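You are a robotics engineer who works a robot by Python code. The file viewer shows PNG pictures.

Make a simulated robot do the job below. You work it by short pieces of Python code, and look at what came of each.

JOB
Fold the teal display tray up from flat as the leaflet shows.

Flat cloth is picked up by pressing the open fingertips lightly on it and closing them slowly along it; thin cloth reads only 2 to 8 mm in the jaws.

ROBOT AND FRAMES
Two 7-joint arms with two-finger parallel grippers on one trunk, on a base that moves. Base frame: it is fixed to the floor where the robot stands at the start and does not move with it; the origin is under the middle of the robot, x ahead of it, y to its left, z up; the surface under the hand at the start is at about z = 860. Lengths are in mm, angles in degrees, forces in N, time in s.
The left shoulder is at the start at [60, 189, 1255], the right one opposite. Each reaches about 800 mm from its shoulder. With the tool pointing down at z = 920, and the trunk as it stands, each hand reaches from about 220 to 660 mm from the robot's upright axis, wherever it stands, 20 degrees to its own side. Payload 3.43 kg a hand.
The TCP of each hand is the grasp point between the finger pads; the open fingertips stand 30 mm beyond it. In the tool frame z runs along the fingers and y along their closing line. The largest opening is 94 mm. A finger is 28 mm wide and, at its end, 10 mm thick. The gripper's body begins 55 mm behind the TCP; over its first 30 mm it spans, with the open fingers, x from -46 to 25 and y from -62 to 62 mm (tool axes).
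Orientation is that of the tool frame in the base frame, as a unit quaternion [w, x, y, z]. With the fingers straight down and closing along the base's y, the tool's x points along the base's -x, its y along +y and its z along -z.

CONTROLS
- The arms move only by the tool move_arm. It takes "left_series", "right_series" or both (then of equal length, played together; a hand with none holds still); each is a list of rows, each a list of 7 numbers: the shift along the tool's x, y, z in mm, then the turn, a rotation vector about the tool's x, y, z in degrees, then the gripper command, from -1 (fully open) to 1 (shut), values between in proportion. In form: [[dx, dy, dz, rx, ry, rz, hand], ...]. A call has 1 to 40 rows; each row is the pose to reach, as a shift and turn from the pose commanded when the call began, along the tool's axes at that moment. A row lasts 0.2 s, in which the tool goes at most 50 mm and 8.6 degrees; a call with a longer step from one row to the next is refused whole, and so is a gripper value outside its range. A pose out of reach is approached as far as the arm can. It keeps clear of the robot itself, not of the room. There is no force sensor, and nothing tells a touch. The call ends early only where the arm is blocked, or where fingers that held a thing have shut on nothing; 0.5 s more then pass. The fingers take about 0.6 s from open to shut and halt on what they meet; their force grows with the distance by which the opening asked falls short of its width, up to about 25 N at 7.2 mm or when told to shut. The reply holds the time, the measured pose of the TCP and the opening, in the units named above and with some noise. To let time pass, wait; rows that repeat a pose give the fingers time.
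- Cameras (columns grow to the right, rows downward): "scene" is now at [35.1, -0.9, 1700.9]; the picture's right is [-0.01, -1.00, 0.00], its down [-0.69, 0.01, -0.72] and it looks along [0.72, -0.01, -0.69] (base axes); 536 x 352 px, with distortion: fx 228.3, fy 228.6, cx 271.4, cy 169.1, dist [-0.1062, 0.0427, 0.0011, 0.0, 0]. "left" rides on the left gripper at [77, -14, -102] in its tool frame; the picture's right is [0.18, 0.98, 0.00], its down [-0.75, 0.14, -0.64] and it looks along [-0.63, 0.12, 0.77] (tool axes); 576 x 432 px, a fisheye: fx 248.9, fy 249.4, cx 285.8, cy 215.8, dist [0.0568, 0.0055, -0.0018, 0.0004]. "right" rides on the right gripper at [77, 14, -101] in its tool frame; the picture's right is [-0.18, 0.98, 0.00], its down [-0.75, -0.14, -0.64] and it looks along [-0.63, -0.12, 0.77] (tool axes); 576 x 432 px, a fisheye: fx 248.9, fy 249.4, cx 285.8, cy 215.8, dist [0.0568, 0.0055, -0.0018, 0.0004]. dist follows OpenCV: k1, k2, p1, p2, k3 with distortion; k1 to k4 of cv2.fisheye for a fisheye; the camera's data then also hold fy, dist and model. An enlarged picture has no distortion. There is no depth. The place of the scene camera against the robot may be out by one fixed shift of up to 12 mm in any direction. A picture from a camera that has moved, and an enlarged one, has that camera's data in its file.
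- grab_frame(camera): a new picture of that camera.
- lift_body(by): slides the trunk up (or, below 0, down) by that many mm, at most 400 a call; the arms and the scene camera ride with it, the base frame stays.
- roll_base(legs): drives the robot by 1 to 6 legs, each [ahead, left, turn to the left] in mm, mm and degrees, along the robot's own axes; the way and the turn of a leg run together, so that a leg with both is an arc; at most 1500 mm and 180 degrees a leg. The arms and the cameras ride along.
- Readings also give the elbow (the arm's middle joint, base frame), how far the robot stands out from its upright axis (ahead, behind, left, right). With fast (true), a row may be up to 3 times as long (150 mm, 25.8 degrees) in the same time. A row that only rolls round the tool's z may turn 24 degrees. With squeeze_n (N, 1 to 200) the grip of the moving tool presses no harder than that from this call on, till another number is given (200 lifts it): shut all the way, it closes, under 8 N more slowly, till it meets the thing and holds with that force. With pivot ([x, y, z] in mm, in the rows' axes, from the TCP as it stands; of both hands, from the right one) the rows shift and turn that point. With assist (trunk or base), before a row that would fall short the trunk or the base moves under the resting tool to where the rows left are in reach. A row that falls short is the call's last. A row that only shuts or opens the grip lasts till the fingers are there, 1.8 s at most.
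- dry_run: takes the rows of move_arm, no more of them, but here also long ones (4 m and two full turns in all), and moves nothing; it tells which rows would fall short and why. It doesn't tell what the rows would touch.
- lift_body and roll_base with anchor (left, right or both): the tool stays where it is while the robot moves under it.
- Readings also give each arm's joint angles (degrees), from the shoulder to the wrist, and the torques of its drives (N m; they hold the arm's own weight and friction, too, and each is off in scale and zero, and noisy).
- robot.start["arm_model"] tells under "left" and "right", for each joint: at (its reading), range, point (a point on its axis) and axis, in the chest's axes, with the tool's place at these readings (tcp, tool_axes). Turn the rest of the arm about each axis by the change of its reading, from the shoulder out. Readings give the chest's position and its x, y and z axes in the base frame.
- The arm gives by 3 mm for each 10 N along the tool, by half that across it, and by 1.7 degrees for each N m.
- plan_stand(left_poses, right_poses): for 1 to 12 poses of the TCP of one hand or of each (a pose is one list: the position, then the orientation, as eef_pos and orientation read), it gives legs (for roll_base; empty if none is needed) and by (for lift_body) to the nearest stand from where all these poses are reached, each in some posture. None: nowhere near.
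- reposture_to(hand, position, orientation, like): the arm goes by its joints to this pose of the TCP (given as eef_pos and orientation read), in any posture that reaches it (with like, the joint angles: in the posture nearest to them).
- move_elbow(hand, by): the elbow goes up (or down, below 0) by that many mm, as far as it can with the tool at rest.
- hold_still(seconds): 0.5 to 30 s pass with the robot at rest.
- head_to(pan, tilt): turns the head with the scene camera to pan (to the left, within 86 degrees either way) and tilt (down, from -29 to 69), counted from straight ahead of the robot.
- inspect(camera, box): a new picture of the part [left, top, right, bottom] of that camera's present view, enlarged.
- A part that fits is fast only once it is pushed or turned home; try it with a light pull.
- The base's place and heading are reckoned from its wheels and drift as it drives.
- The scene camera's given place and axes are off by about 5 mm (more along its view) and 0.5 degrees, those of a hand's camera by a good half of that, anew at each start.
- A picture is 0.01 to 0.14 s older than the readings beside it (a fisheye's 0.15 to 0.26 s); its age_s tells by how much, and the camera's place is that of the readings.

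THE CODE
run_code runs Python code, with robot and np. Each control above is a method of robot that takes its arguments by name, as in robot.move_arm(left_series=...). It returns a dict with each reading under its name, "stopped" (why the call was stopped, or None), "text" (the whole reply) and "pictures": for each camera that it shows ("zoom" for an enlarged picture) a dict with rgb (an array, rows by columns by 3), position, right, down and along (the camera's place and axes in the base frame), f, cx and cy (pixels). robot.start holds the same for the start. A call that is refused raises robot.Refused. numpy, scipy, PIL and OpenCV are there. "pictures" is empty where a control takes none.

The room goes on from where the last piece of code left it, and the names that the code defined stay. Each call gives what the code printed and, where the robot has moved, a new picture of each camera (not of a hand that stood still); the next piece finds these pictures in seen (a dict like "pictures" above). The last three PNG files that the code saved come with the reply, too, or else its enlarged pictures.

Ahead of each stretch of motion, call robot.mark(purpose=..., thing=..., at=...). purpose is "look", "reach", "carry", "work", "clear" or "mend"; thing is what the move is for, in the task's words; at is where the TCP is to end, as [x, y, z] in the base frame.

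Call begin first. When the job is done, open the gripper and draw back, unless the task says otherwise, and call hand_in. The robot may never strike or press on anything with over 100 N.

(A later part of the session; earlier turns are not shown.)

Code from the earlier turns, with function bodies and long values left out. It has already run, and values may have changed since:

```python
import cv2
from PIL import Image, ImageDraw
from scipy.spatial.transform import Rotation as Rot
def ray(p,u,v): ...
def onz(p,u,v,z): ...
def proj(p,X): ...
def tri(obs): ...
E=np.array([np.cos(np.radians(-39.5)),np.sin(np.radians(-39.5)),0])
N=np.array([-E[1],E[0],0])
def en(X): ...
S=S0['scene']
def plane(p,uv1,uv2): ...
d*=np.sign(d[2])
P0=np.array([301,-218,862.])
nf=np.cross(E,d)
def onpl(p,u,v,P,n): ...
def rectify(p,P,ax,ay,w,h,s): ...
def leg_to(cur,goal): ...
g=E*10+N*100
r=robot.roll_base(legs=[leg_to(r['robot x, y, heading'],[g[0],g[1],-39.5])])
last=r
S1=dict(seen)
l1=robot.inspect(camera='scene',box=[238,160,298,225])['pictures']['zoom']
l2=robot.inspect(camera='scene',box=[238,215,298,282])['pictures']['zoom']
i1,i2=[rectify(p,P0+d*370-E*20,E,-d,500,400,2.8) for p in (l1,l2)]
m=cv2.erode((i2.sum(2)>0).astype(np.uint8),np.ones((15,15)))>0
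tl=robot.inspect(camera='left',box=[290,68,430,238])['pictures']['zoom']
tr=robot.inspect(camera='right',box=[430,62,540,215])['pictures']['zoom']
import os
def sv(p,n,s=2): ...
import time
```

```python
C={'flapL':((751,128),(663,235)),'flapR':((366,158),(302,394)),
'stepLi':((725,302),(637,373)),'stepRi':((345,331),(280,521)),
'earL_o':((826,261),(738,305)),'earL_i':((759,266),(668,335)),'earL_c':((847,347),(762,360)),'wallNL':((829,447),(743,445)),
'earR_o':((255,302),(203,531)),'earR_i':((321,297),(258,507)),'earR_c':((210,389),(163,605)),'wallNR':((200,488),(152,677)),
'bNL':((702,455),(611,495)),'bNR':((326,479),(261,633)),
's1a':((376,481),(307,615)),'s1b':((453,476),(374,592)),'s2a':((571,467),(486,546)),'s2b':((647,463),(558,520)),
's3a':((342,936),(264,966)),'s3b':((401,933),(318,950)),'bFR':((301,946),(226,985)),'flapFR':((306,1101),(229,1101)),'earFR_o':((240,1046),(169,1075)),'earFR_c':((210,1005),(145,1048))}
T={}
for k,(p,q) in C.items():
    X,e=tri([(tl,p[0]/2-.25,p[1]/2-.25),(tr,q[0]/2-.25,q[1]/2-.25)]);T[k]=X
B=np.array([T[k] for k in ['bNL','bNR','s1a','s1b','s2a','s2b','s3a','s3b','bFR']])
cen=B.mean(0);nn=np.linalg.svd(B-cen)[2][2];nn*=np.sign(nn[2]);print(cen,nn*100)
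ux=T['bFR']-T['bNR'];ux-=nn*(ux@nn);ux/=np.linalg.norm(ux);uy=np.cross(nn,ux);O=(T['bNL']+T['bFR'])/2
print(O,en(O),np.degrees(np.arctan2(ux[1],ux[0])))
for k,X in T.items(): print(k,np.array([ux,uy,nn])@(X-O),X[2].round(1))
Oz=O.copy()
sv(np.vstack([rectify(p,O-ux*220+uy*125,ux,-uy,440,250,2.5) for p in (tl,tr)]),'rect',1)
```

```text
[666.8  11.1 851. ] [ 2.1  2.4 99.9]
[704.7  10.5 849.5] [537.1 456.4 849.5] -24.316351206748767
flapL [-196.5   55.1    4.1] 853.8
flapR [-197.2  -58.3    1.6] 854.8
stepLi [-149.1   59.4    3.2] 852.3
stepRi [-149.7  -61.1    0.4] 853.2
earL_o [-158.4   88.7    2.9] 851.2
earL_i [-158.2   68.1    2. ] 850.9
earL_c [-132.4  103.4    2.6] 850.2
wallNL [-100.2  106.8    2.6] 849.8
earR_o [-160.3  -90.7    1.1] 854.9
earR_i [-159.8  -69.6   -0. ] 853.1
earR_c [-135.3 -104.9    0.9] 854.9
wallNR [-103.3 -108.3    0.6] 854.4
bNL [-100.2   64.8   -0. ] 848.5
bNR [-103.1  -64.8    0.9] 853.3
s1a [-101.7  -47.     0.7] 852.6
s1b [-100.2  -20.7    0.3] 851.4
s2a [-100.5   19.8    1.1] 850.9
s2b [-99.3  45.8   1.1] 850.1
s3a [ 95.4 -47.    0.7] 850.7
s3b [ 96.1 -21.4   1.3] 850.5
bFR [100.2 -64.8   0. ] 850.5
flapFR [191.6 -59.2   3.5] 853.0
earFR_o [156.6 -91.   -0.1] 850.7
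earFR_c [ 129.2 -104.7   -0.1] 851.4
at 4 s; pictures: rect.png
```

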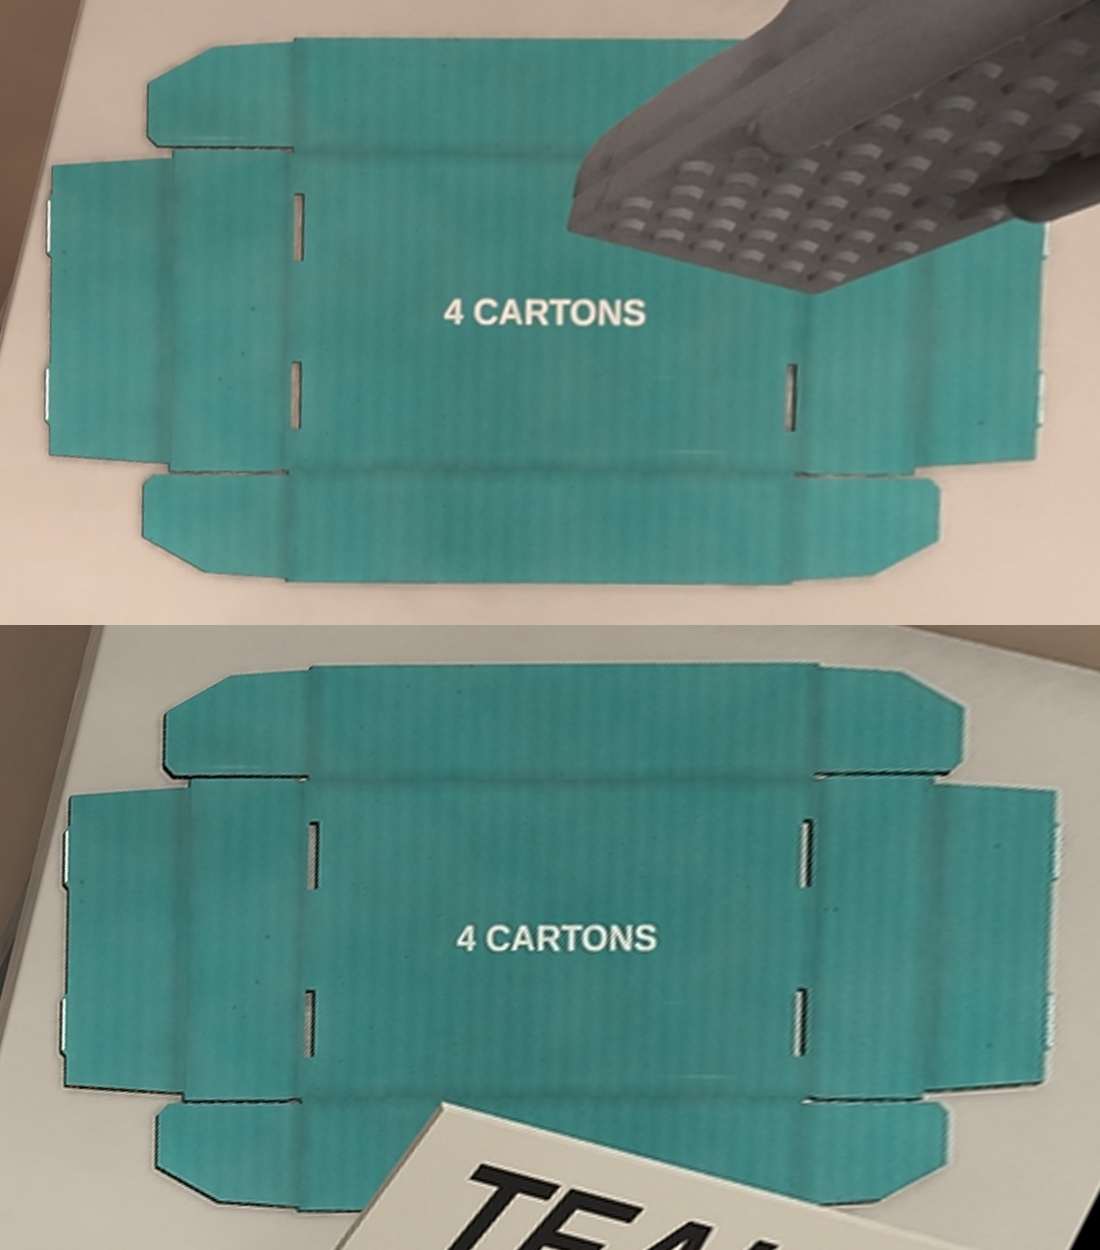

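```python
s1=S1['scene']
print(en(tri([(S,291,63),(s1,147,165)])[0]),tri([(S,291,63),(s1,147,165)])[1])
print('lamp',en(tri([(S,367,26),(s1,196,47)])[0]))
print('skirt',[en(onz(S1['left'],*uv,0)) for uv in [(355,52),(364,5)]],[en(onz(S1['right'],*uv,0)) for uv in [(405,40),(403,3)]])
print('legs',en(onz(S1['right'],289,61,0)),en(onz(S1['right'],397,47,0)))
print('tbl',[en(onz(tr,u/2,v/2,855)) for u,v in [(1120,118),(0,357),(465,1152)]],[en(onz(tl,u/2,v/2,855)) for u,v in [(230,0),(1152,193),(1152,252),(757,912)]])
print('tbl front',[en(onz(S1['left'],*uv,855)) for uv in [(112,44),(135,220)]])
print('leaf base',[en(onz(S1['left'],*uv,855)) for uv in [(157,58),(256,67),(245,110),(234,209),(307,257),(360,261),(297,246)]])
w1=robot.inspect(camera='scene',box=[0,30,200,350])['pictures']['zoom']
w2=robot.inspect(camera='right',box=[240,0,440,100])['pictures']['zoom']
w3=robot.inspect(camera='scene',box=[285,185,355,275])['pictures']['zoom']
```

```text
[ 308.6  255.8 1584.9] [36.8, 36.8]
lamp [1666.   584.  1393.9]
skirt [array([297.6, 597.3,   0. ]), array([ 58.1, 576.7,   0. ])] [array([322.9, 589.3,   0. ]), array([132. , 586.9,   0. ])]
legs [377.2 -23.1   0. ] [358.8 543.1   0. ]
tbl [array([329.4, 590.4, 855. ]), array([333.4, 230.1, 855. ]), array([806.2, 608. , 855. ])] [array([329.5, 299.1, 855. ]), array([321.1, 586.9, 855. ]), array([335.3, 597.9, 855. ]), array([590.8, 604.9, 855. ])]
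tbl front [array([344.5, -88.5, 855. ]), array([803.5, -94.3, 855. ])]
leaf base [array([371.8,  13. , 855. ]), array([370.8, 205.4, 855. ]), array([456.7, 196.3, 855. ]), array([708. , 194.8, 855. ]), array([848.3, 418.8, 855. ]), array([839. , 587.5, 855. ]), array([807.4, 378.9, 855. ])]
at 4 s; pictures: 021_zoom.png, 022_zoom.png, 023_zoom.png
```

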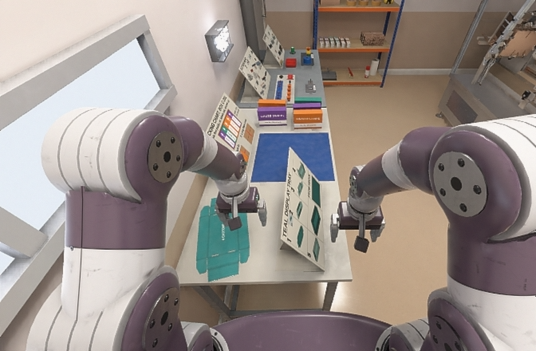

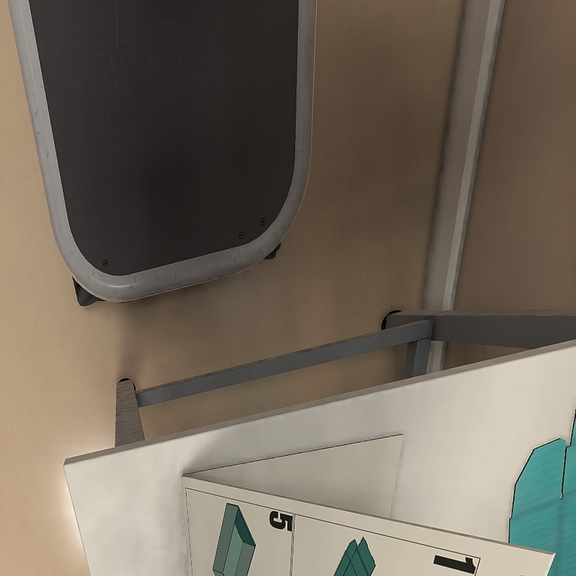

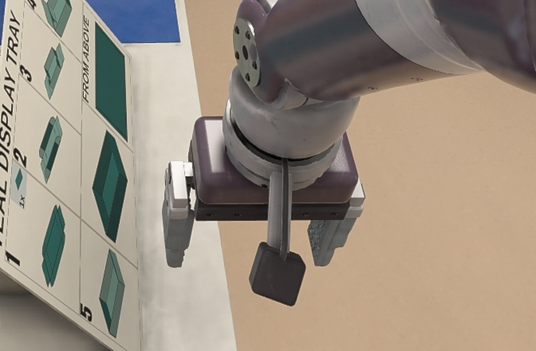

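```python
X,e=tri([(S,291,63),(w1,176,95)]);print(en(X),e)
print([en(onpl(s1,*uv,N*590,N)) for uv in [(0,330),(50,245),(122,43)]],[en(onpl(S,*uv,N*590,N)) for uv in [(0,208),(291,65)]])
print('base',en(tri([(S1['left'],298,15),(S1['right'],352,22)])[0]),en(tri([(S1['left'],216,8),(S1['right'],270,35)])[0]))
for z in (100,200,300): print(z,en(onz(w2,190,285,z)),en(onz(w2,314,100,z)),en(onz(w2,25,100,z)))
print('bar',en(onpl(w2,137,398,E*372,E)),en(onpl(w2,430,328,E*362,E)))
AM=robot.start['arm_model']
def fk(h,q,chest):
    m=AM[h];Rr=np.eye(3);t=np.zeros(3);P=[]
    for i in range(7):
        p=np.array(m['point'][i]);ax=np.array(m['axis'][i]);Ri=Rot.from_rotvec(ax/np.linalg.norm(ax)*np.radians(q[i]-m['at'][i])).as_matrix()
        P.append(Rr@p+t); t=Rr@(p-Ri@p)+t; Rr=Rr@Ri
    P.append(Rr@np.array(m['tcp'])+t);Rt=Rr@np.array(m['tool_axes']).T
    cp,cR=chest
    return np.array(P)@cR.T+cp,cR@Rt
def chest_of(r): return np.array(r['chest position']),np.array(r['chest axes']).T
for h in ('left','right'):
    P,Rt=fk(h,last[h+'_joint angles'],chest_of(last));print(P,last[h+'_eef_pos'])
    P,Rt=fk(h,last[h+'_joint angles'],(np.array(last['chest position']),np.array(last['chest axes'])));print(P[-1])
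g1=robot.inspect(camera='right',box=[470,130,576,330])['pictures']['zoom']
g2=robot.inspect(camera='scene',box=[178,190,240,245])['pictures']['zoom']
g3=robot.inspect(camera='right',box=[120,120,470,320])['pictures']['zoom']
```

```text
[ 829.3  578.9 1370.8] [12.3, 12.3]
[array([ 126.7,  590. , 1334. ]), array([ 266.5,  590. , 1369.9]), array([ 839.4,  590. , 1628.6])] [array([-110.8,  590. , 1355.8]), array([ 868. ,  590. , 1352.2])]
base [214.7 275.9 167.8] [226.1 -85.4  90.2]
100 [239.  120.6 100. ] [ 53.5 332.2 100. ] [ -25.2 -119.3  100. ]
200 [240.3 109.5 200. ] [ 69.6 304.2 200. ] [  -2.8 -111.3  200. ]
300 [241.6  98.3 300. ] [ 85.7 276.1 300. ] [  19.6 -103.4  300. ]
bar [372.   -5.8 318.2] [362.  482.5 296.6]
[[ 232.   179.8 1275.2]
 [ 232.   179.8 1375.2]
 [ 254.8  158.  1530.8]
 [ 335.8   81.1 1648.9]
 [ 391.1   28.4 1595.4]
 [ 464.2  -40.9 1441.5]
 [ 464.1  -40.8 1371.5]
 [ 463.8  -40.4 1236.5]] [466.5, -40.8, 1235.6]
[ 260.1  432.9 1236.7]
[[  -4.8 -114.3 1275.1]
 [  -4.8 -114.3 1375.1]
 [   3.5 -118.5 1533.6]
 [  81.8 -158.1 1670.3]
 [ 148.9 -191.9 1615. ]
 [ 235.5 -235.5 1458.8]
 [ 235.7 -235.6 1388.8]
 [ 236.  -235.7 1253.8]] [237.0, -236.0, 1253.1]
[ 402.2  168.6 1254.1]
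at 4 s; pictures: 024_zoom.png, 025_zoom.png, 026_zoom.png
```

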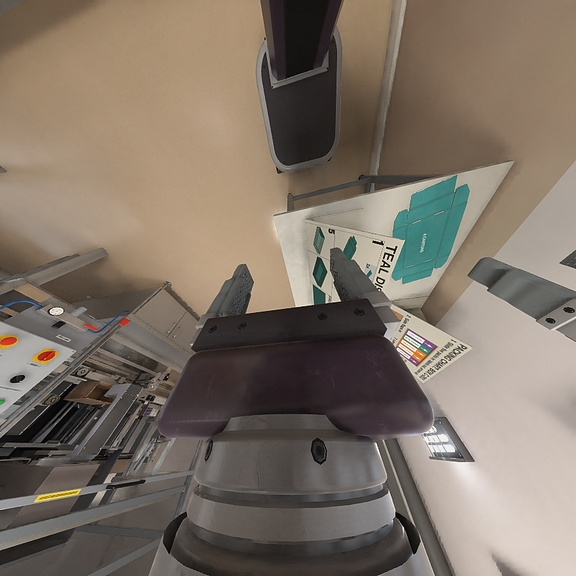

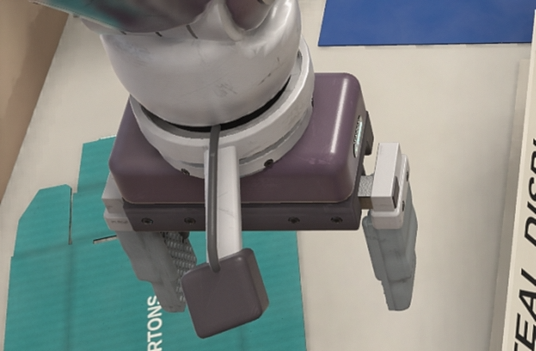

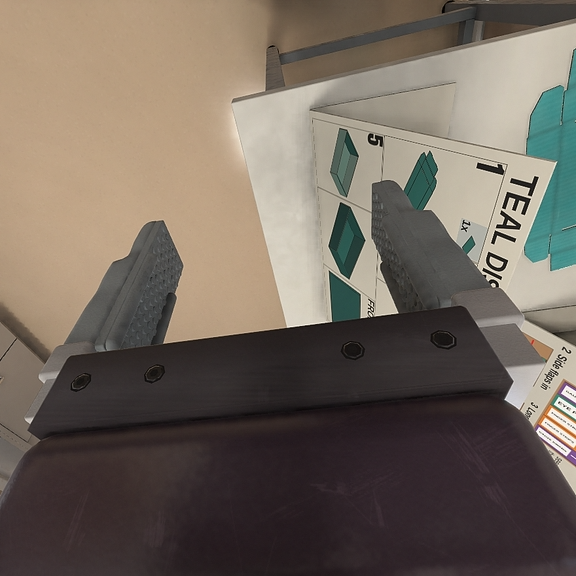

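```python
from scipy.optimize import least_squares
HD=-38.7
E=np.array([np.cos(np.radians(HD)),np.sin(np.radians(HD)),0]);N=np.array([-E[1],E[0],0]);Z=np.array([0,0,1.])
W=np.array([E,N,Z]).T   # table frame -> base
def en(X): return np.array(X,float)@W
def wb(X): return np.array(X,float)@W.T
RD=np.diag([-1.,1,-1])
def Rz(a): return Rot.from_euler('z',a,degrees=True).as_matrix()
def ori(yaw=0,le=0,ln=0):
    return Rot.from_rotvec(np.radians([-ln,le,0])).as_matrix()@Rz(yaw)@RD
def q2R(q): return Rot.from_quat([q[1],q[2],q[3],q[0]]).as_matrix()
def R2q(R): x,y,z,w=Rot.from_matrix(R).as_quat();return [w,x,y,z]
def pose_of(r,h): return en(r[h+'_eef_pos']),W.T@q2R(r[h+'_orientation'])
def chestT(r): cp,cR=chest_of(r);return en(cp),W.T@cR
def ik(h,p,Rt,chest,q0):
    lo,hi=np.array(AM[h]['range']).T;q0=np.clip(q0,lo+2.01,hi-2.01)
    def f(q):
        P,R_=fk(h,q,chest);return np.r_[P[-1]-p,Rot.from_matrix(R_@Rt.T).as_rotvec()*200,(q-q0)*0.01]
    s=least_squares(f,q0,bounds=(lo+2,hi-2),max_nfev=40);return s.x,np.linalg.norm(s.fun[:6])
tests=[('right',[537,430,888],ori(105,0,-20)),('right',[500,370,888],ori(90,0,-20)),('right',[500,335,888],ori(0)),('right',[650,325,895],ori(0)),('right',[350,325,895],ori(0)),('right',[650,395,888],ori(90)),('right',[600,395,895],ori(90)),
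('left',[500,455,888],ori(0)),('left',[650,465,895],ori(0)),('left',[350,465,895],ori(0)),('left',[350,395,888],ori(-90)),('left',[350,395,888],ori(-90,-15)),('left',[650,395,888],ori(-90)),('left',[650,395,888],ori(-90,5)),('left',[600,395,930],ori(-90,15)),('left',[700,395,888],ori(-90)),('left',[500,420,888],ori(-90,0,20))]
for zc in (1375,1300,1255):
    ch=(np.array([105,285,zc]),np.eye(3));print(zc)
    for h,p,R_ in tests:
        q,e=ik(h,np.array(p),R_,ch,np.array(last[h+'_joint angles']));print(h,p,q,round(e,1))
```

```text
1375
right [537, 430, 888] [ -35.3   96.9   -3.5   62.4 -126.4  -20.3   60.2] 0.0
right [500, 370, 888] [-31.2  88.5   2.6  80.  -84.3 -17.1  26.9] 0.0
right [500, 335, 888] [-35.4  82.2  13.8  69.6   0.1  14.4  35.3] 0.0
right [650, 325, 895] [-25.2 116.7 -12.3  21.2   0.   53.   25.2] 7.5
right [350, 325, 895] [-50.9  68.8  30.7  88.6  -0.3  -8.1  51.2] 0.0
right [650, 395, 888] [-31.6 117.4 -12.3  19.6   0.   49.4 -58.4] 32.1
right [600, 395, 895] [-34.4 116.1 -12.2  22.8   0.   53.  -55.6] 1.9
left [500, 455, 888] [-3.2 71.6 28.8 79.3  0.4  0.4  2.8] 0.0
left [650, 465, 895] [-1.  93.7  4.6 49.   0.  32.8  1. ] 0.0
left [350, 465, 895] [ -2.7  61.3  51.4  93.   -0.  -25.6   2.7] 0.0
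left [350, 395, 888] [-23.   63.4  48.4  91.3  -0.1 -23.1 -67. ] 0.0
left [350, 395, 888] [-30.7  65.4  53.5  92.7  10.7 -45.  -67.8] 0.0
left [650, 395, 888] [ -9.2  97.5   2.3  44.9   0.   35.3 -80.8] 0.0
left [650, 395, 888] [ -8.9 105.1  -3.3  35.6   1.1  47.5 -81.9] 0.0
left [600, 395, 930] [ -9.2  89.2   4.9  51.7   3.1  49.1 -83.2] 0.0
left [700, 395, 888] [ -8.4 118.  -12.3  19.6   0.   52.3 -81.6] 12.8
left [500, 420, 888] [  2.8  82.   11.9  88.5 -86.2 -20.   -7. ] 0.0
1300
right [537, 430, 888] [ -35.3   81.8   -1.6   76.8 -123.5  -19.6   57. ] 0.0
right [500, 370, 888] [-31.2  74.4   3.9  92.5 -85.4 -17.1  28. ] 0.0
right [500, 335, 888] [-35.4  66.9  17.2  80.5   0.1  15.4  35.3] 0.0
right [650, 325, 895] [-25.2  92.2  -2.6  44.1   0.   46.4  25.2] 0.0
right [350, 325, 895] [-50.9  52.9  33.2  99.6  -0.5  -5.6  51.3] 0.0
right [650, 395, 888] [-31.6 104.9 -12.3  31.7   0.   53.  -58.4] 12.2
right [600, 395, 895] [-34.4  89.   -0.7  48.5   0.   43.2 -55.6] 0.0
left [500, 455, 888] [-3.2 56.  31.5 90.3  0.1  2.2  3.1] 0.0
left [650, 465, 895] [-1.  76.7  9.9 61.8  0.  31.6  1. ] 0.0
left [350, 465, 895] [ -2.7  42.4  55.1 105.4  -0.  -22.9   2.7] 0.0
left [350, 395, 888] [-23.   45.   52.3 103.4  -0.1 -20.7 -67. ] 0.0
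left [350, 395, 888] [-30.6  46.   58.4 105.5  11.  -43.3 -68.3] 0.0
left [650, 395, 888] [ -9.2  79.5   8.5  59.    0.   33.1 -80.8] 0.0
left [650, 395, 888] [ -8.9  84.1   5.   53.2   1.1  42.7 -82. ] 0.0
left [600, 395, 930] [ -9.2  73.6   8.9  63.1   3.1  49.3 -83.2] 0.0
left [700, 395, 888] [ -8.4  95.3  -2.8  38.5   0.   49.  -81.6] 0.0
left [500, 420, 888] [  2.8  68.1  12.5 101.1 -88.4 -20.   -4.6] 0.0
1255
right [537, 430, 888] [ -35.3   73.9   -0.9   82.8 -126.3  -20.3   60. ] 0.0
right [500, 370, 888] [-31.2  67.    3.   99.  -91.3 -17.   34.2] 0.0
right [500, 335, 888] [-35.4  58.8  17.9  85.8   0.1  17.5  35.3] 0.0
right [650, 325, 895] [-25.2  82.4  -0.1  51.9   0.   45.8  25.2] 0.0
right [350, 325, 895] [-50.9  44.6  31.9 106.3  -0.8  -2.8  51.7] 0.0
right [650, 395, 888] [-31.6  96.2 -12.3  41.4   0.   53.  -58.4] 7.5
right [600, 395, 895] [-34.4  79.9   1.5  55.5   0.   43.2 -55.6] 0.0
left [500, 455, 888] [-3.2 47.3 31.7 96.1  0.1  4.9  3.1] 0.0
left [650, 465, 895] [-1.  68.5 11.3 67.3  0.  33.   1. ] 0.0
left [350, 465, 895] [ -2.7  31.7  54.6 113.2  -0.  -19.4   2.7] 0.0
left [350, 395, 888] [-22.9  34.5  52.1 110.9  -0.1 -17.5 -67. ] 0.0
left [350, 395, 888] [-30.6  35.   58.1 114.1  11.6 -40.8 -69.1] 0.0
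left [650, 395, 888] [ -9.2  71.   10.2  64.8   0.   34.1 -80.8] 0.0
left [650, 395, 888] [ -8.9  75.3   7.   59.5   1.1  43.2 -82. ] 0.0
left [600, 395, 930] [ -9.2  66.1   9.8  67.9   3.   51.2 -83.1] 0.0
left [700, 395, 888] [ -8.4  84.4   0.8  47.3   0.   47.5 -81.7] 0.0
left [500, 420, 888] [  2.8  60.7  10.8 108.1 -94.  -20.    1.3] 0.0
at 4 s; pictures: none, as the robot has not moved
```

```python
g=wb([105,278,0])
robot.mark(purpose='reach',thing='teal display tray',at=[float(x) for x in wb([486,440,1236])])
r=robot.roll_base(legs=[leg_to(last['robot x, y, heading'],[g[0],g[1],HD])]);print(r['text']);last=r
```

```text
time_s: 6.5
left_eef_pos: [656.1, 42.9, 1235.6]
left_orientation: [-0.002, 0.329, 0.944, 0.0]
left_finger_gap: 94.0
left_joint angles: [-4.7, 11.5, 19.5, 115.6, 0.0, 33.4, 4.6]
left_joint torques: [-0.17, -8.82, -6.82, -2.9, 0.08, -0.13, -0.03]
left_elbow: [522.9, 165.3, 1649.3]
right_eef_pos: [428.3, -153.1, 1251.9]
right_orientation: [-0.002, 0.33, 0.944, 0.0]
right_finger_gap: 94.0
right_joint angles: [-12.2, 3.5, 17.0, 127.8, 0.0, 31.8, 12.2]
right_joint torques: [-0.15, -8.39, -6.51, -3.21, -0.09, 0.03, 0.09]
right_elbow: [272.6, -78.0, 1669.7]
trunk travel left (down, up): [-947.0, 43.0]
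robot x, y, heading: [253.6, 149.4, -38.6]
stands out: [428.0, 243.0, 267.0, 265.0]
chest position: [259.0, 150.7, 1374.9]
chest axes: [[0.7836, -0.6213, -0.0019], [0.6213, 0.7836, -0.0016], [0.0025, 0.0001, 1.0]]
head pan, tilt: [-0.6, 44.0]
at 7 s; pictures: scene, right, left
```

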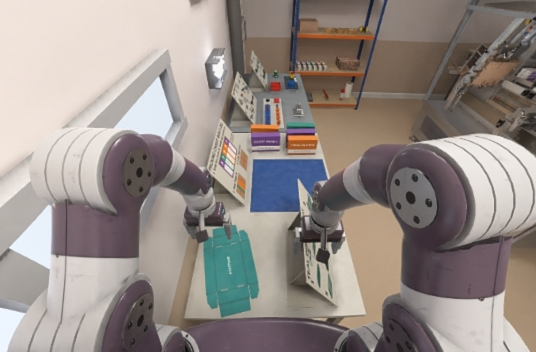

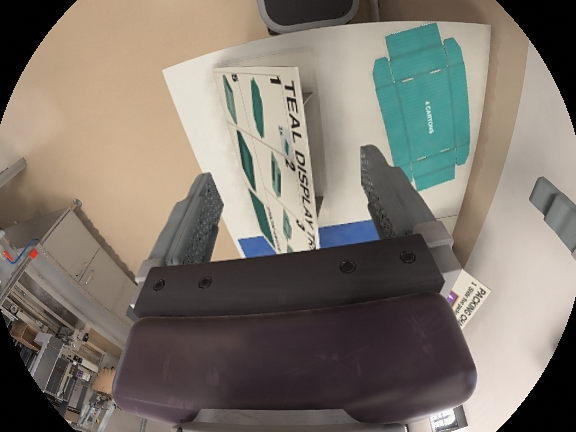

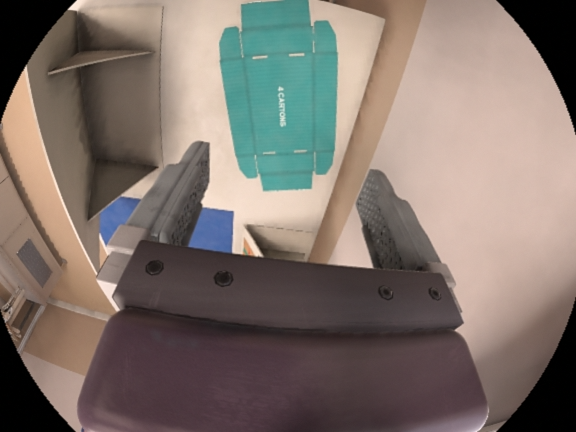

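```python
S2=dict(seen)
def zoom(cam,box):
    p=robot.inspect(camera=cam,box=[int(round(x)) for x in box])['pictures']['zoom'];p=dict(p);p['cam']=cam
    if cam!='scene': p['tool']=pose_of(last,cam)
    return p
zl=zoom('left',[210,0,350,200]);zr=zoom('right',[365,15,495,198]);zs=zoom('scene',[185,222,275,322])
sv(zl,'zl');sv(zr,'zr');sv(zs,'zs')
```

```text
at 7 s; pictures: zl.png, zr.png, zs.png
```

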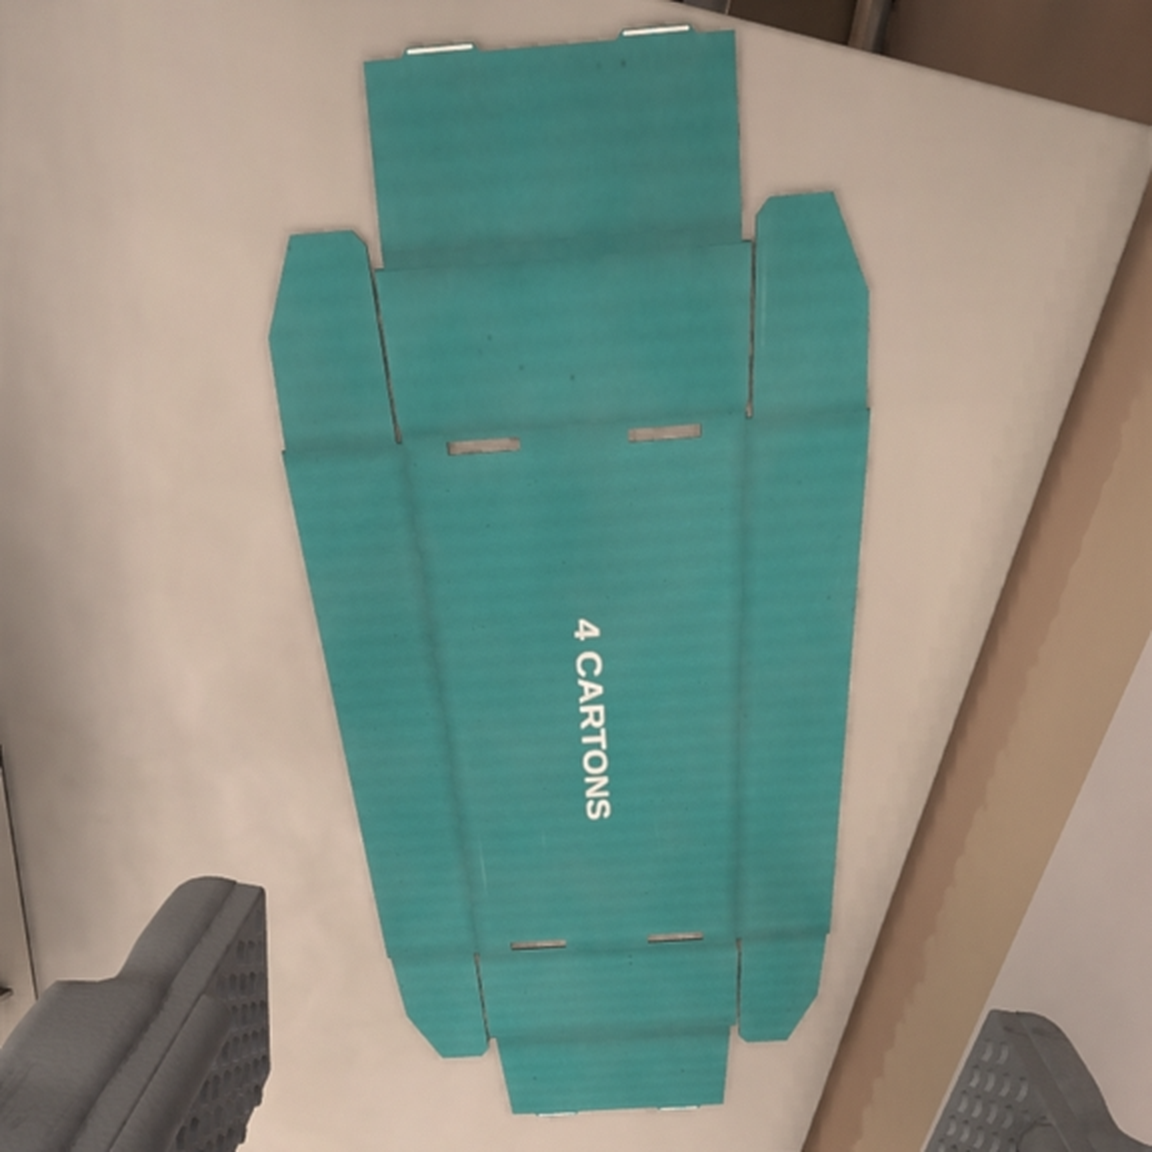

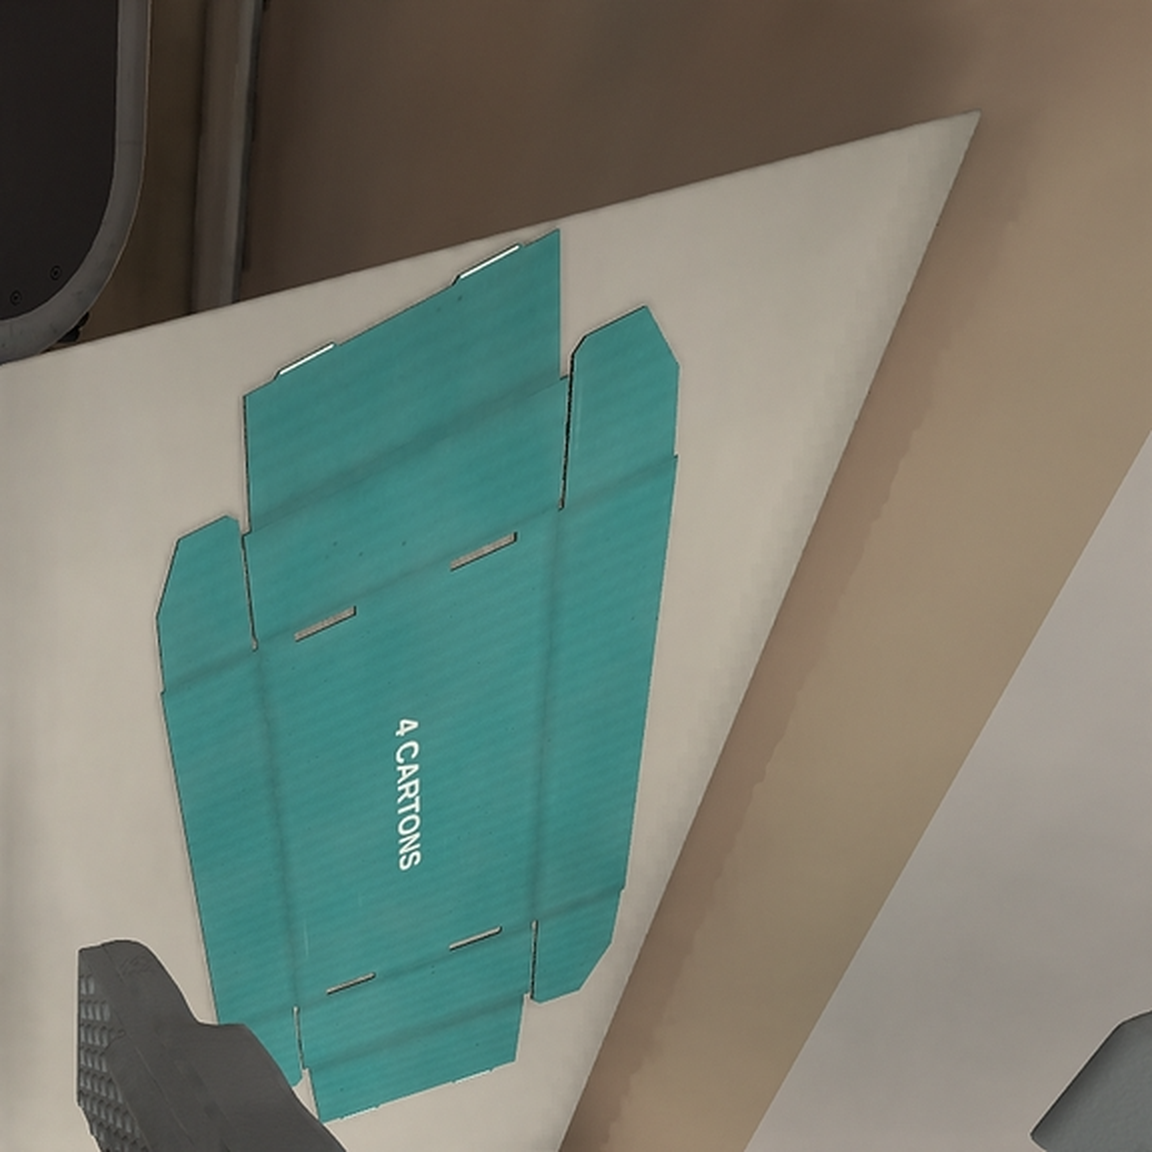

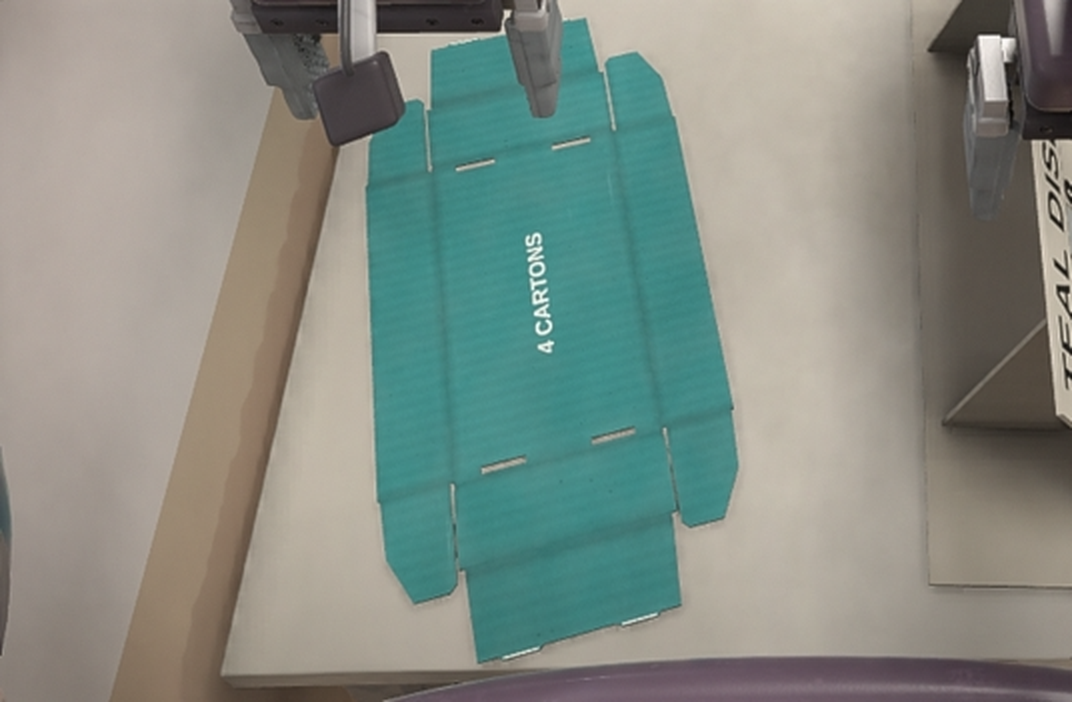

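```python
fl1=zoom('left',[165,130,235,200]);fl2=zoom('left',[340,158,410,228]);fr1=zoom('right',[172,160,242,230]);fr2=zoom('right',[338,135,408,205])
def mark_pts(p,X,s=2,col=(255,0,0),im=None):
    if im is None: im=Image.fromarray(p['rgb']).resize((int(p['rgb'].shape[1]*s),int(p['rgb'].shape[0]*s)),Image.LANCZOS)
    dr=ImageDraw.Draw(im)
    for u,v in (proj(p,wb(X))+.5)*s-.5: dr.ellipse([u-3,v-3,u+3,v+3],outline=col)
    return im
ims=[]
for p in (fl1,fl2,fr1,fr2):
    t,R_=p['tool'];X=np.array([[sx*14,sy*47,30] for sx in(-1,1) for sy in (-1,1)])@R_.T+t
    ims.append(np.array(mark_pts(p,X,1)));print((en(p['position'])-t)@R_)
sv(np.vstack([np.hstack(ims[:2]),np.hstack(ims[2:])]),'f',1)
of=zoom('right',[520,170,576,260]);sv(of,'of',1.5)
```

```text
[  77.7  -14.7 -102.5]
[  77.7  -14.7 -102.5]
[  75.4   13.8 -101.3]
[  75.4   13.8 -101.3]
at 7 s; pictures: f.png, of.png
```

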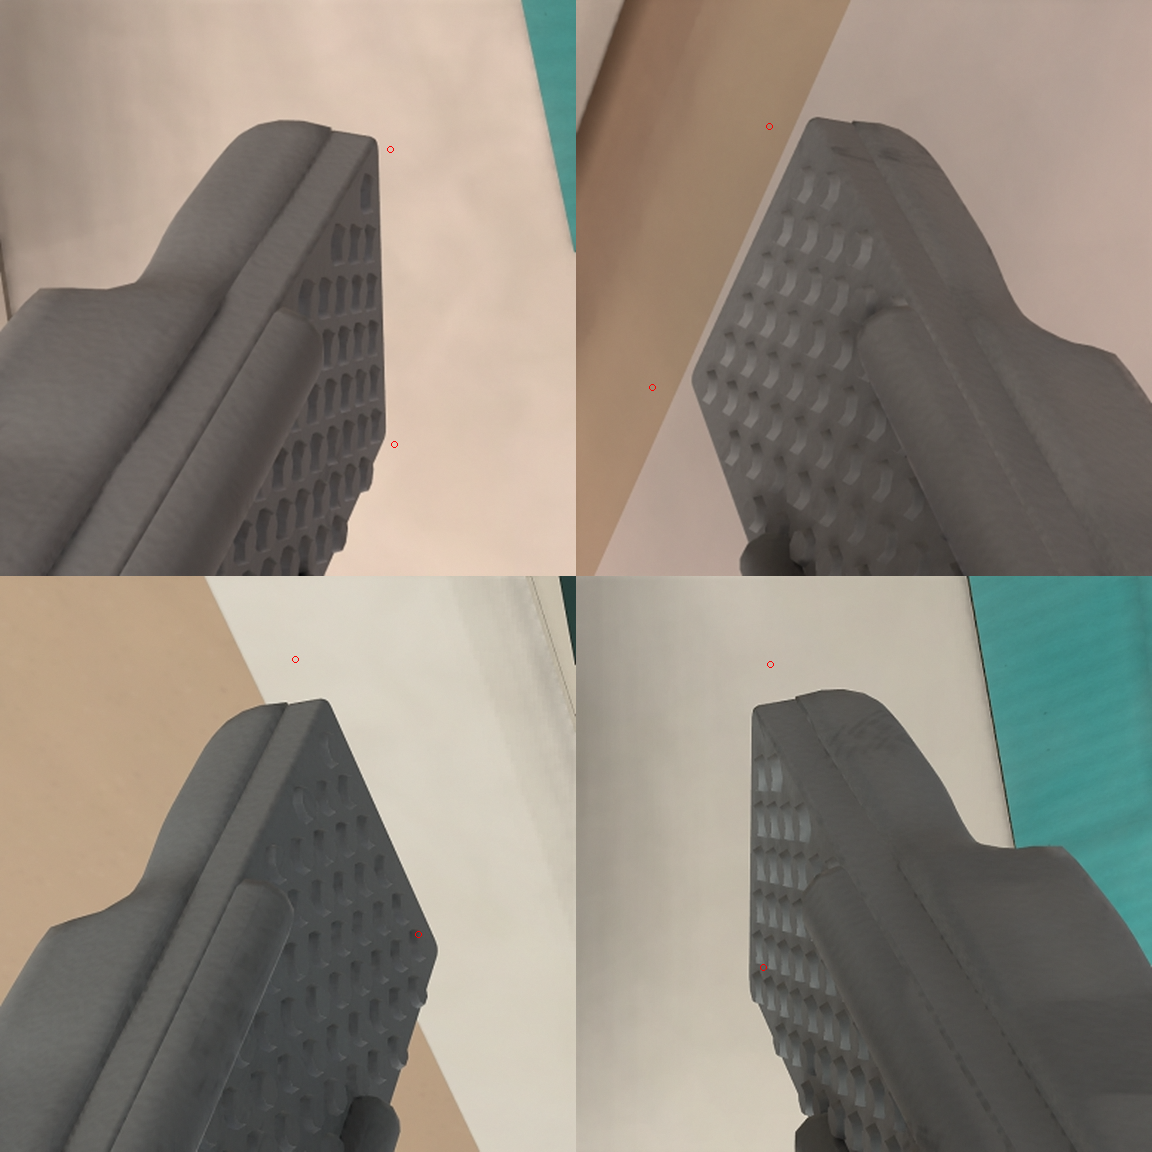

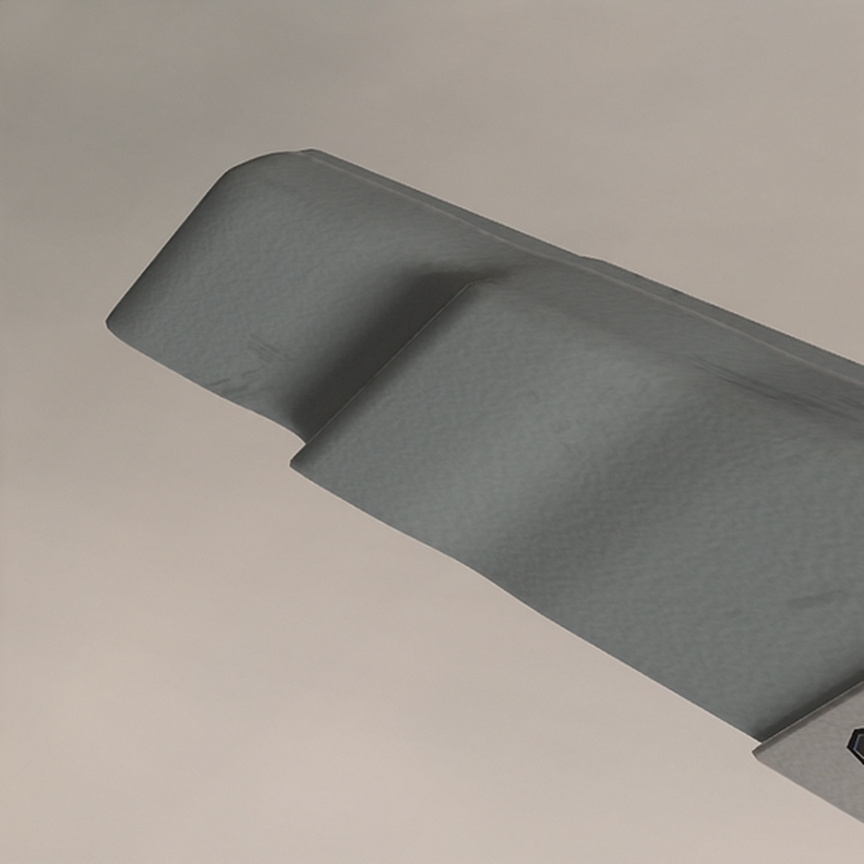

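```python
from scipy.ndimage import map_coordinates, gaussian_filter
DIM=dict(a=99.,b=62.,aw=99.,H=44.,ae=98.,t0=2.,Le=57.,c=4.,t2=27.,s3=31.,t3=41.,t4=43.,bo=62.,Ho=47.,bi0=59.,bi1=56.5,Hi=45.,su0=93.5,su1=98.,sv0=20.,sv1=46.)
ANG=['wL','wR','eNL','eNR','eFL','eFR','oN','oF','iN','iF']
def wallpt(D,A,sv_,u,t,off=0):
    th=np.radians(A['wL' if sv_>0 else 'wR'])
    return np.array([u,sv_*(D['b']+t*np.cos(th)-off*np.sin(th)),t*np.sin(th)+off*np.cos(th)])
def earpt(D,A,su,sv_,s,t):
    ph=np.radians(A['e'+('F' if su>0 else 'N')+('L' if sv_>0 else 'R')])
    return wallpt(D,A,sv_,su*(D['ae']+s*np.cos(ph)),t,s*np.sin(ph))
def outpt(D,A,su,v,t):
    th=np.radians(A['oF' if su>0 else 'oN']);return np.array([su*(D['a']+t*np.cos(th)),v,t*np.sin(th)])
BR=4.
def innpt(D,A,su,v,t):
    k='F' if su>0 else 'N';th=np.radians(A['o'+k]);ph=np.radians(A['i'+k])
    return outpt(D,A,su,v,D['Ho'])+min(t,BR)*np.array([su*np.cos(th+ph/2),0,np.sin(th+ph/2)])+max(t-BR,0)*np.array([su*np.cos(th+ph),0,np.sin(th+ph)])
def panels(D,A):
    P={}
    for sv_,k in((1,'L'),(-1,'R')):
        P['w'+k]=([wallpt(D,A,sv_,*x) for x in[(-D['aw'],0),(-D['aw'],D['H']),(D['aw'],D['H']),(D['aw'],0)]],[1])
        for su,j in((1,'F'),(-1,'N')):
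            P['e'+j+k]=([earpt(D,A,su,sv_,*x) for x in[(0,D['t0']),(D['Le']-D['c'],D['t0']),(D['Le'],D['t0']+D['c']),(D['Le'],D['t2']),(D['s3'],D['t3']),(0,D['t4'])]],[2,3,4])
            P['s'+j+k]=([np.array([su*D[x],sv_*D[y],0]) for x,y in[('su0','sv0'),('su0','sv1'),('su1','sv1'),('su1','sv0')]],[0,1,2,3])
    for su,j in((1,'F'),(-1,'N')):
        P['o'+j]=([outpt(D,A,su,*x) for x in[(-D['bo'],0),(-D['bo'],D['Ho']),(D['bo'],D['Ho']),(D['bo'],0)]],[])
        P['i'+j]=([innpt(D,A,su,*x) for x in[(-D['bi0'],BR),(-D['bi1'],D['Hi']),(D['bi1'],D['Hi']),(D['bi0'],BR)]],[0,1,2])
    return P
def t2w(TP,X): return np.array(X,float)@Rz(TP[3]).T+np.array(TP[:3])
def w2t(TP,X): return (np.array(X,float)-np.array(TP[:3]))@Rz(TP[3])
CAL={k:np.zeros(6) for k in('left','right','scene')}
def corr(p,cal=None,extra=None):
    c_=(CAL if cal is None else cal)[p['cam']]
    if extra is not None: c_=c_+extra
    F=W@p['tool'][1] if 'tool' in p else W
    dR=Rot.from_rotvec(F@np.radians(c_[3:])).as_matrix();q=dict(p)
    q['position']=np.array(p['position'])+F@c_[:3]
    for k in('right','down','along'): q[k]=dR@p[k]
    return q
def overlay(p,TP,A,D=None,s=2,raw=False,col=(255,0,0)):
    D=D or DIM;q=p if raw else corr(p)
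    im=Image.fromarray(p['rgb']).resize((int(p['rgb'].shape[1]*s),int(p['rgb'].shape[0]*s)),Image.LANCZOS);dr=ImageDraw.Draw(im)
    for k,(V,_) in panels(D,A).items():
        V=np.array(V+[V[0]]);V=np.concatenate([np.linspace(V[i],V[i+1],8) for i in range(len(V)-1)])
        Xw=wb(t2w(TP,V));ok=(Xw-q['position'])@q['along']>5
        uv=(proj(q,Xw)+.5)*s-.5
        for i in range(len(uv)-1):
            if ok[i] and ok[i+1]: dr.line([tuple(uv[i]),tuple(uv[i+1])],fill=col)
    return im
def find_edges(p,q,TP,A,D,rng=6,only=None):
    im=p['rgb'].astype(float);Tn=gaussian_filter(im[...,1]-im[...,0],0.6);out=[];hh,ww=Tn.shape
    for k,(V,ed) in panels(D,A).items():
        if only and k not in only: continue
        V=np.array(V);cuv=proj(q,wb(t2w(TP,V.mean(0))))[0]
        for i in ed:
            A0,A1=V[i],V[(i+1)%len(V)];Ln=np.linalg.norm(A1-A0);n=max(1,min(12,int(Ln/6)))
            for f_ in (np.arange(n)+.5)/n*.8+.1:
                Xw=wb(t2w(TP,[A0+(A1-A0)*f_,A0+(A1-A0)*(f_+.01)]))
                if (Xw[0]-q['position'])@q['along']<20: continue
                uv=proj(q,Xw);tg=uv[1]-uv[0];nr=np.array([tg[1],-tg[0]]);nr/=np.linalg.norm(nr)
                if (uv[0]-cuv)@nr<0: nr=-nr
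                if k[0]=='s': nr=-nr
                if not(rng+3<uv[0,0]<ww-rng-3 and rng+3<uv[0,1]<hh-rng-3): continue
                ss=np.arange(-rng,rng+.01,.25);pts=uv[0]+ss[:,None]*nr;pr=map_coordinates(Tn,[pts[:,1],pts[:,0]],order=1)
                hi_,lo_=pr.max(),pr.min()
                if hi_<25 or lo_>-3: continue
                th=(hi_+lo_)/2;ix=np.where((pr[:-1]>=th)&(pr[1:]<th))[0]
                if len(ix)==0: continue
                j=ix[np.argmin(abs(ss[ix]))];s_=ss[j]+.25*(pr[j]-th)/(pr[j]-pr[j+1])
                out.append((k,i,f_,uv[0]+s_*nr,nr))
    return out
def edge_res(q,ob,TP,PN):
    if not ob: return np.zeros(0)
    X=np.array([PN[k][0][i]*(1-f_)+PN[k][0][(i+1)%len(PN[k][0])]*f_ for k,i,f_,_,_ in ob])
    return ((proj(q,wb(t2w(TP,X)))-np.array([o[3] for o in ob]))*np.array([o[4] for o in ob])).sum(1)
def kp(D,A,n):
    su=1 if n[-2]=='F' else -1;sv_=1 if n[-1]=='L' else -1;t=n[:-2]
    if t=='flap': return innpt(D,A,su,sv_*D['bi1'],D['Hi'])
    if t=='ear': return earpt(D,A,su,sv_,D['Le'],D['t2'])
    if t=='earc': return earpt(D,A,su,sv_,D['s3'],D['t3'])
    if t=='earb': return earpt(D,A,su,sv_,D['Le'],D['t0']+D['c'])
    if t=='wall': return wallpt(D,A,sv_,su*D['aw'],D['H'])
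    if t=='out': return outpt(D,A,su,sv_*D['bo'],D['Ho'])
    if t=='slot': return np.array([su*(D['su0']+D['su1'])/2,sv_*(D['sv0']+D['sv1'])/2,0])
    if t=='cut': return np.array([su*D['ae'],sv_*(D['b']+1),0])
for p,cam in((tl,'left'),(tr,'right')): p['cam']=cam;p['tool']=(None,RD)
def K2(d,s=2): return {k:(np.array(v,float)+.5)/s-.5 for k,v in d.items()}
tl['kp']=K2(dict(flapNL=(751,128),flapNR=(366,158),wallNL=(829,447),wallNR=(200,488),flapFR=(306,1101),wallFR=(202,949),outNL=(734,302),outNR=(335,332),cutNL=(702,455),cutNR=(326,479),cutFR=(301,946)))
tr['kp']=K2(dict(flapNL=(663,235),flapNR=(302,394),wallNL=(743,445),wallNR=(152,677),flapFR=(229,1101),flapFL=(451,1037),wallFL=(604,865),cutNL=(611,495),cutNR=(261,633),cutFR=(226,985),cutFL=(500,898)))
zl['kp']=K2(dict(flapNL=(735,30),flapNR=(364,62),wallNL=(869,408),wallNR=(282,452),flapFR=(513,1114),flapFL=(724,1103),wallFL=(830,934),wallFR=(387,958),outNL=(751,240),outNR=(374,269),cutNL=(749,418),cutNR=(399,443),cutFR=(477,953),cutFL=(739,939)))
zr['kp']=K2(dict(flapNL=(559,229),flapNR=(245,396),wallNL=(677,456),wallNR=(162,694),flapFL=(515,1060),wallFL=(625,887),outNR=(244,536),cutNL=(561,508),cutNR=(255,649),cutFR=(296,1007),cutFL=(534,921)))
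zs['kp']=K2(dict(flapNL=(477,663),flapNR=(681,605),wallNL=(377,502),wallNR=(733,408),flapFL=(431,50),flapFR=(585,18),wallFL=(366,186),wallFR=(675,117),cutNL=(452,484),cutNR=(665,428),cutFR=(614,131),cutFL=(430,172)))
FT=[(fl1,(378,137),(-1,-1)),(fl1,(387,435),(1,-1)),(fl2,(813-576,116),(-1,1)),(fl2,(691-576,379),(1,1)),(fr1,(327,697-576),(-1,-1)),(fr1,(439,950-576),(1,-1)),(fr2,(752-576,706-576),(-1,1)),(fr2,(749-576,996-576),(1,1))]
def bundle(views,TPs,A,iters=(0,6,3)):
    global DIM,CAL
    dk=[k for k in DIM if k not in('a','t0','c')];cams=['left','right','scene']
    x=np.r_[[DIM[k] for k in dk],[A[k] for k in ANG],np.concatenate([CAL[k] for k in cams]),np.ravel(TPs),np.zeros(6*len(views)),[14,48]]
    def un(x):
        D=dict(DIM);D.update(zip(dk,x));D['a']=D['aw'];i=len(dk);A=dict(zip(ANG,x[i:]));i+=10
        cal={k:x[i+6*j:i+6*j+6] for j,k in enumerate(cams)};i+=18
        T_=x[i:i+4*len(TPs)].reshape(-1,4);i+=4*len(TPs);return D,A,cal,T_,x[i:-2].reshape(-1,6),x[-2:]
    for rng in iters:
        D,A,cal,T_,ex,ff=un(x)
        obs=[find_edges(p,corr(p,cal,ex[j]),T_[s_],A,D,rng) if rng else [] for j,(p,s_) in enumerate(views)]
        def f(x):
            D,A,cal,T_,ex,ff=un(x);PN=panels(D,A);r=[]
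            for j,(p,s_) in enumerate(views):
                q=corr(p,cal,ex[j]);r.append(edge_res(q,obs[j],T_[s_],PN)/.5)
                if p.get('kp'): r.append((proj(q,wb(t2w(T_[s_],[kp(D,A,n) for n in p['kp']])))-np.array(list(p['kp'].values()))).ravel()/.8)
            for p,uv,(sx,sy) in FT:
                q=corr(p,cal);nom=np.array([77,-14.3 if p['cam']=='left' else 14.3,-101.5])
                X=p['position']+W@p['tool'][1]@(np.array([sx*ff[0],sy*ff[1],30])-nom);r.append((proj(q,X)[0]-uv)/8)
            r+=[(ex/[.3,.3,.3,.06,.06,.06]).ravel(),cal['left']/[2,2,2,.3,.3,.3],cal['right']/[2,2,2,.3,.3,.3],cal['scene']/[8,8,8,.5,.5,.5],(T_[:,2]-T_[0,2])/.3,(ff-[14,47.5])/.7,np.array([A[k] for k in ANG])/6,np.array([D[k]-DIM[k] for k in dk])/10]
            return np.concatenate(r)
        s=least_squares(f,x,loss='soft_l1' if rng else 'linear',f_scale=2,max_nfev=15,x_scale='jac');x=s.x;print(rng,s.cost,len(s.fun))
    D,A,cal,T_,ex,ff=un(x);DIM=D;CAL=cal
    print({k:round(float(v),1) for k,v in D.items()},{k:round(float(v),1) for k,v in A.items()},cal,T_,ff,sep='\n');return T_,A
A={k:1. for k in ANG};views=[(tl,0),(tr,0),(zl,1),(zr,1),(zs,1)]
t0=time.time();TPs,A=bundle(views,[[530,463,856,14]]*2,A);print(time.time()-t0)
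TP=TPs[1];overlay(zl,TP,A).save('o.png')
```

```text
0 698.8046528951354 214
6 186.74633156921746 824
3 138.71595883061593 801
{'a': 98.8, 'b': 61.4, 'aw': 98.8, 'H': 43.7, 'ae': 99.3, 't0': 2.0, 'Le': 56.4, 'c': 4.0, 't2': 26.3, 's3': 31.2, 't3': 40.1, 't4': 42.2, 'bo': 62.0, 'Ho': 46.8, 'bi0': 58.8, 'bi1': 55.8, 'Hi': 47.0, 'su0': 94.5, 'su1': 98.4, 'sv0': 19.4, 'sv1': 45.4}
{'wL': 0.1, 'wR': -0.1, 'eNL': 0.0, 'eNR': -0.1, 'eFL': -0.1, 'eFR': 0.1, 'oN': 0.1, 'oF': -0.4, 'iN': 0.0, 'iF': 1.3}
{'left': array([-2.6, -1.4,  5.3, -0.2, -0.5,  0.1]), 'right': array([ 3.9,  0.1, -4.3,  0. , -0.1,  0.1]), 'scene': array([ 2.2, -3.9, -4.9, -0.3,  0.1,  0.1])}
[[541.2 442.5 859.2  14. ]
 [542.5 445.6 859.   14.1]]
[-13.5  47.2]
4.99925971031189
at 7 s; pictures: o.png
```

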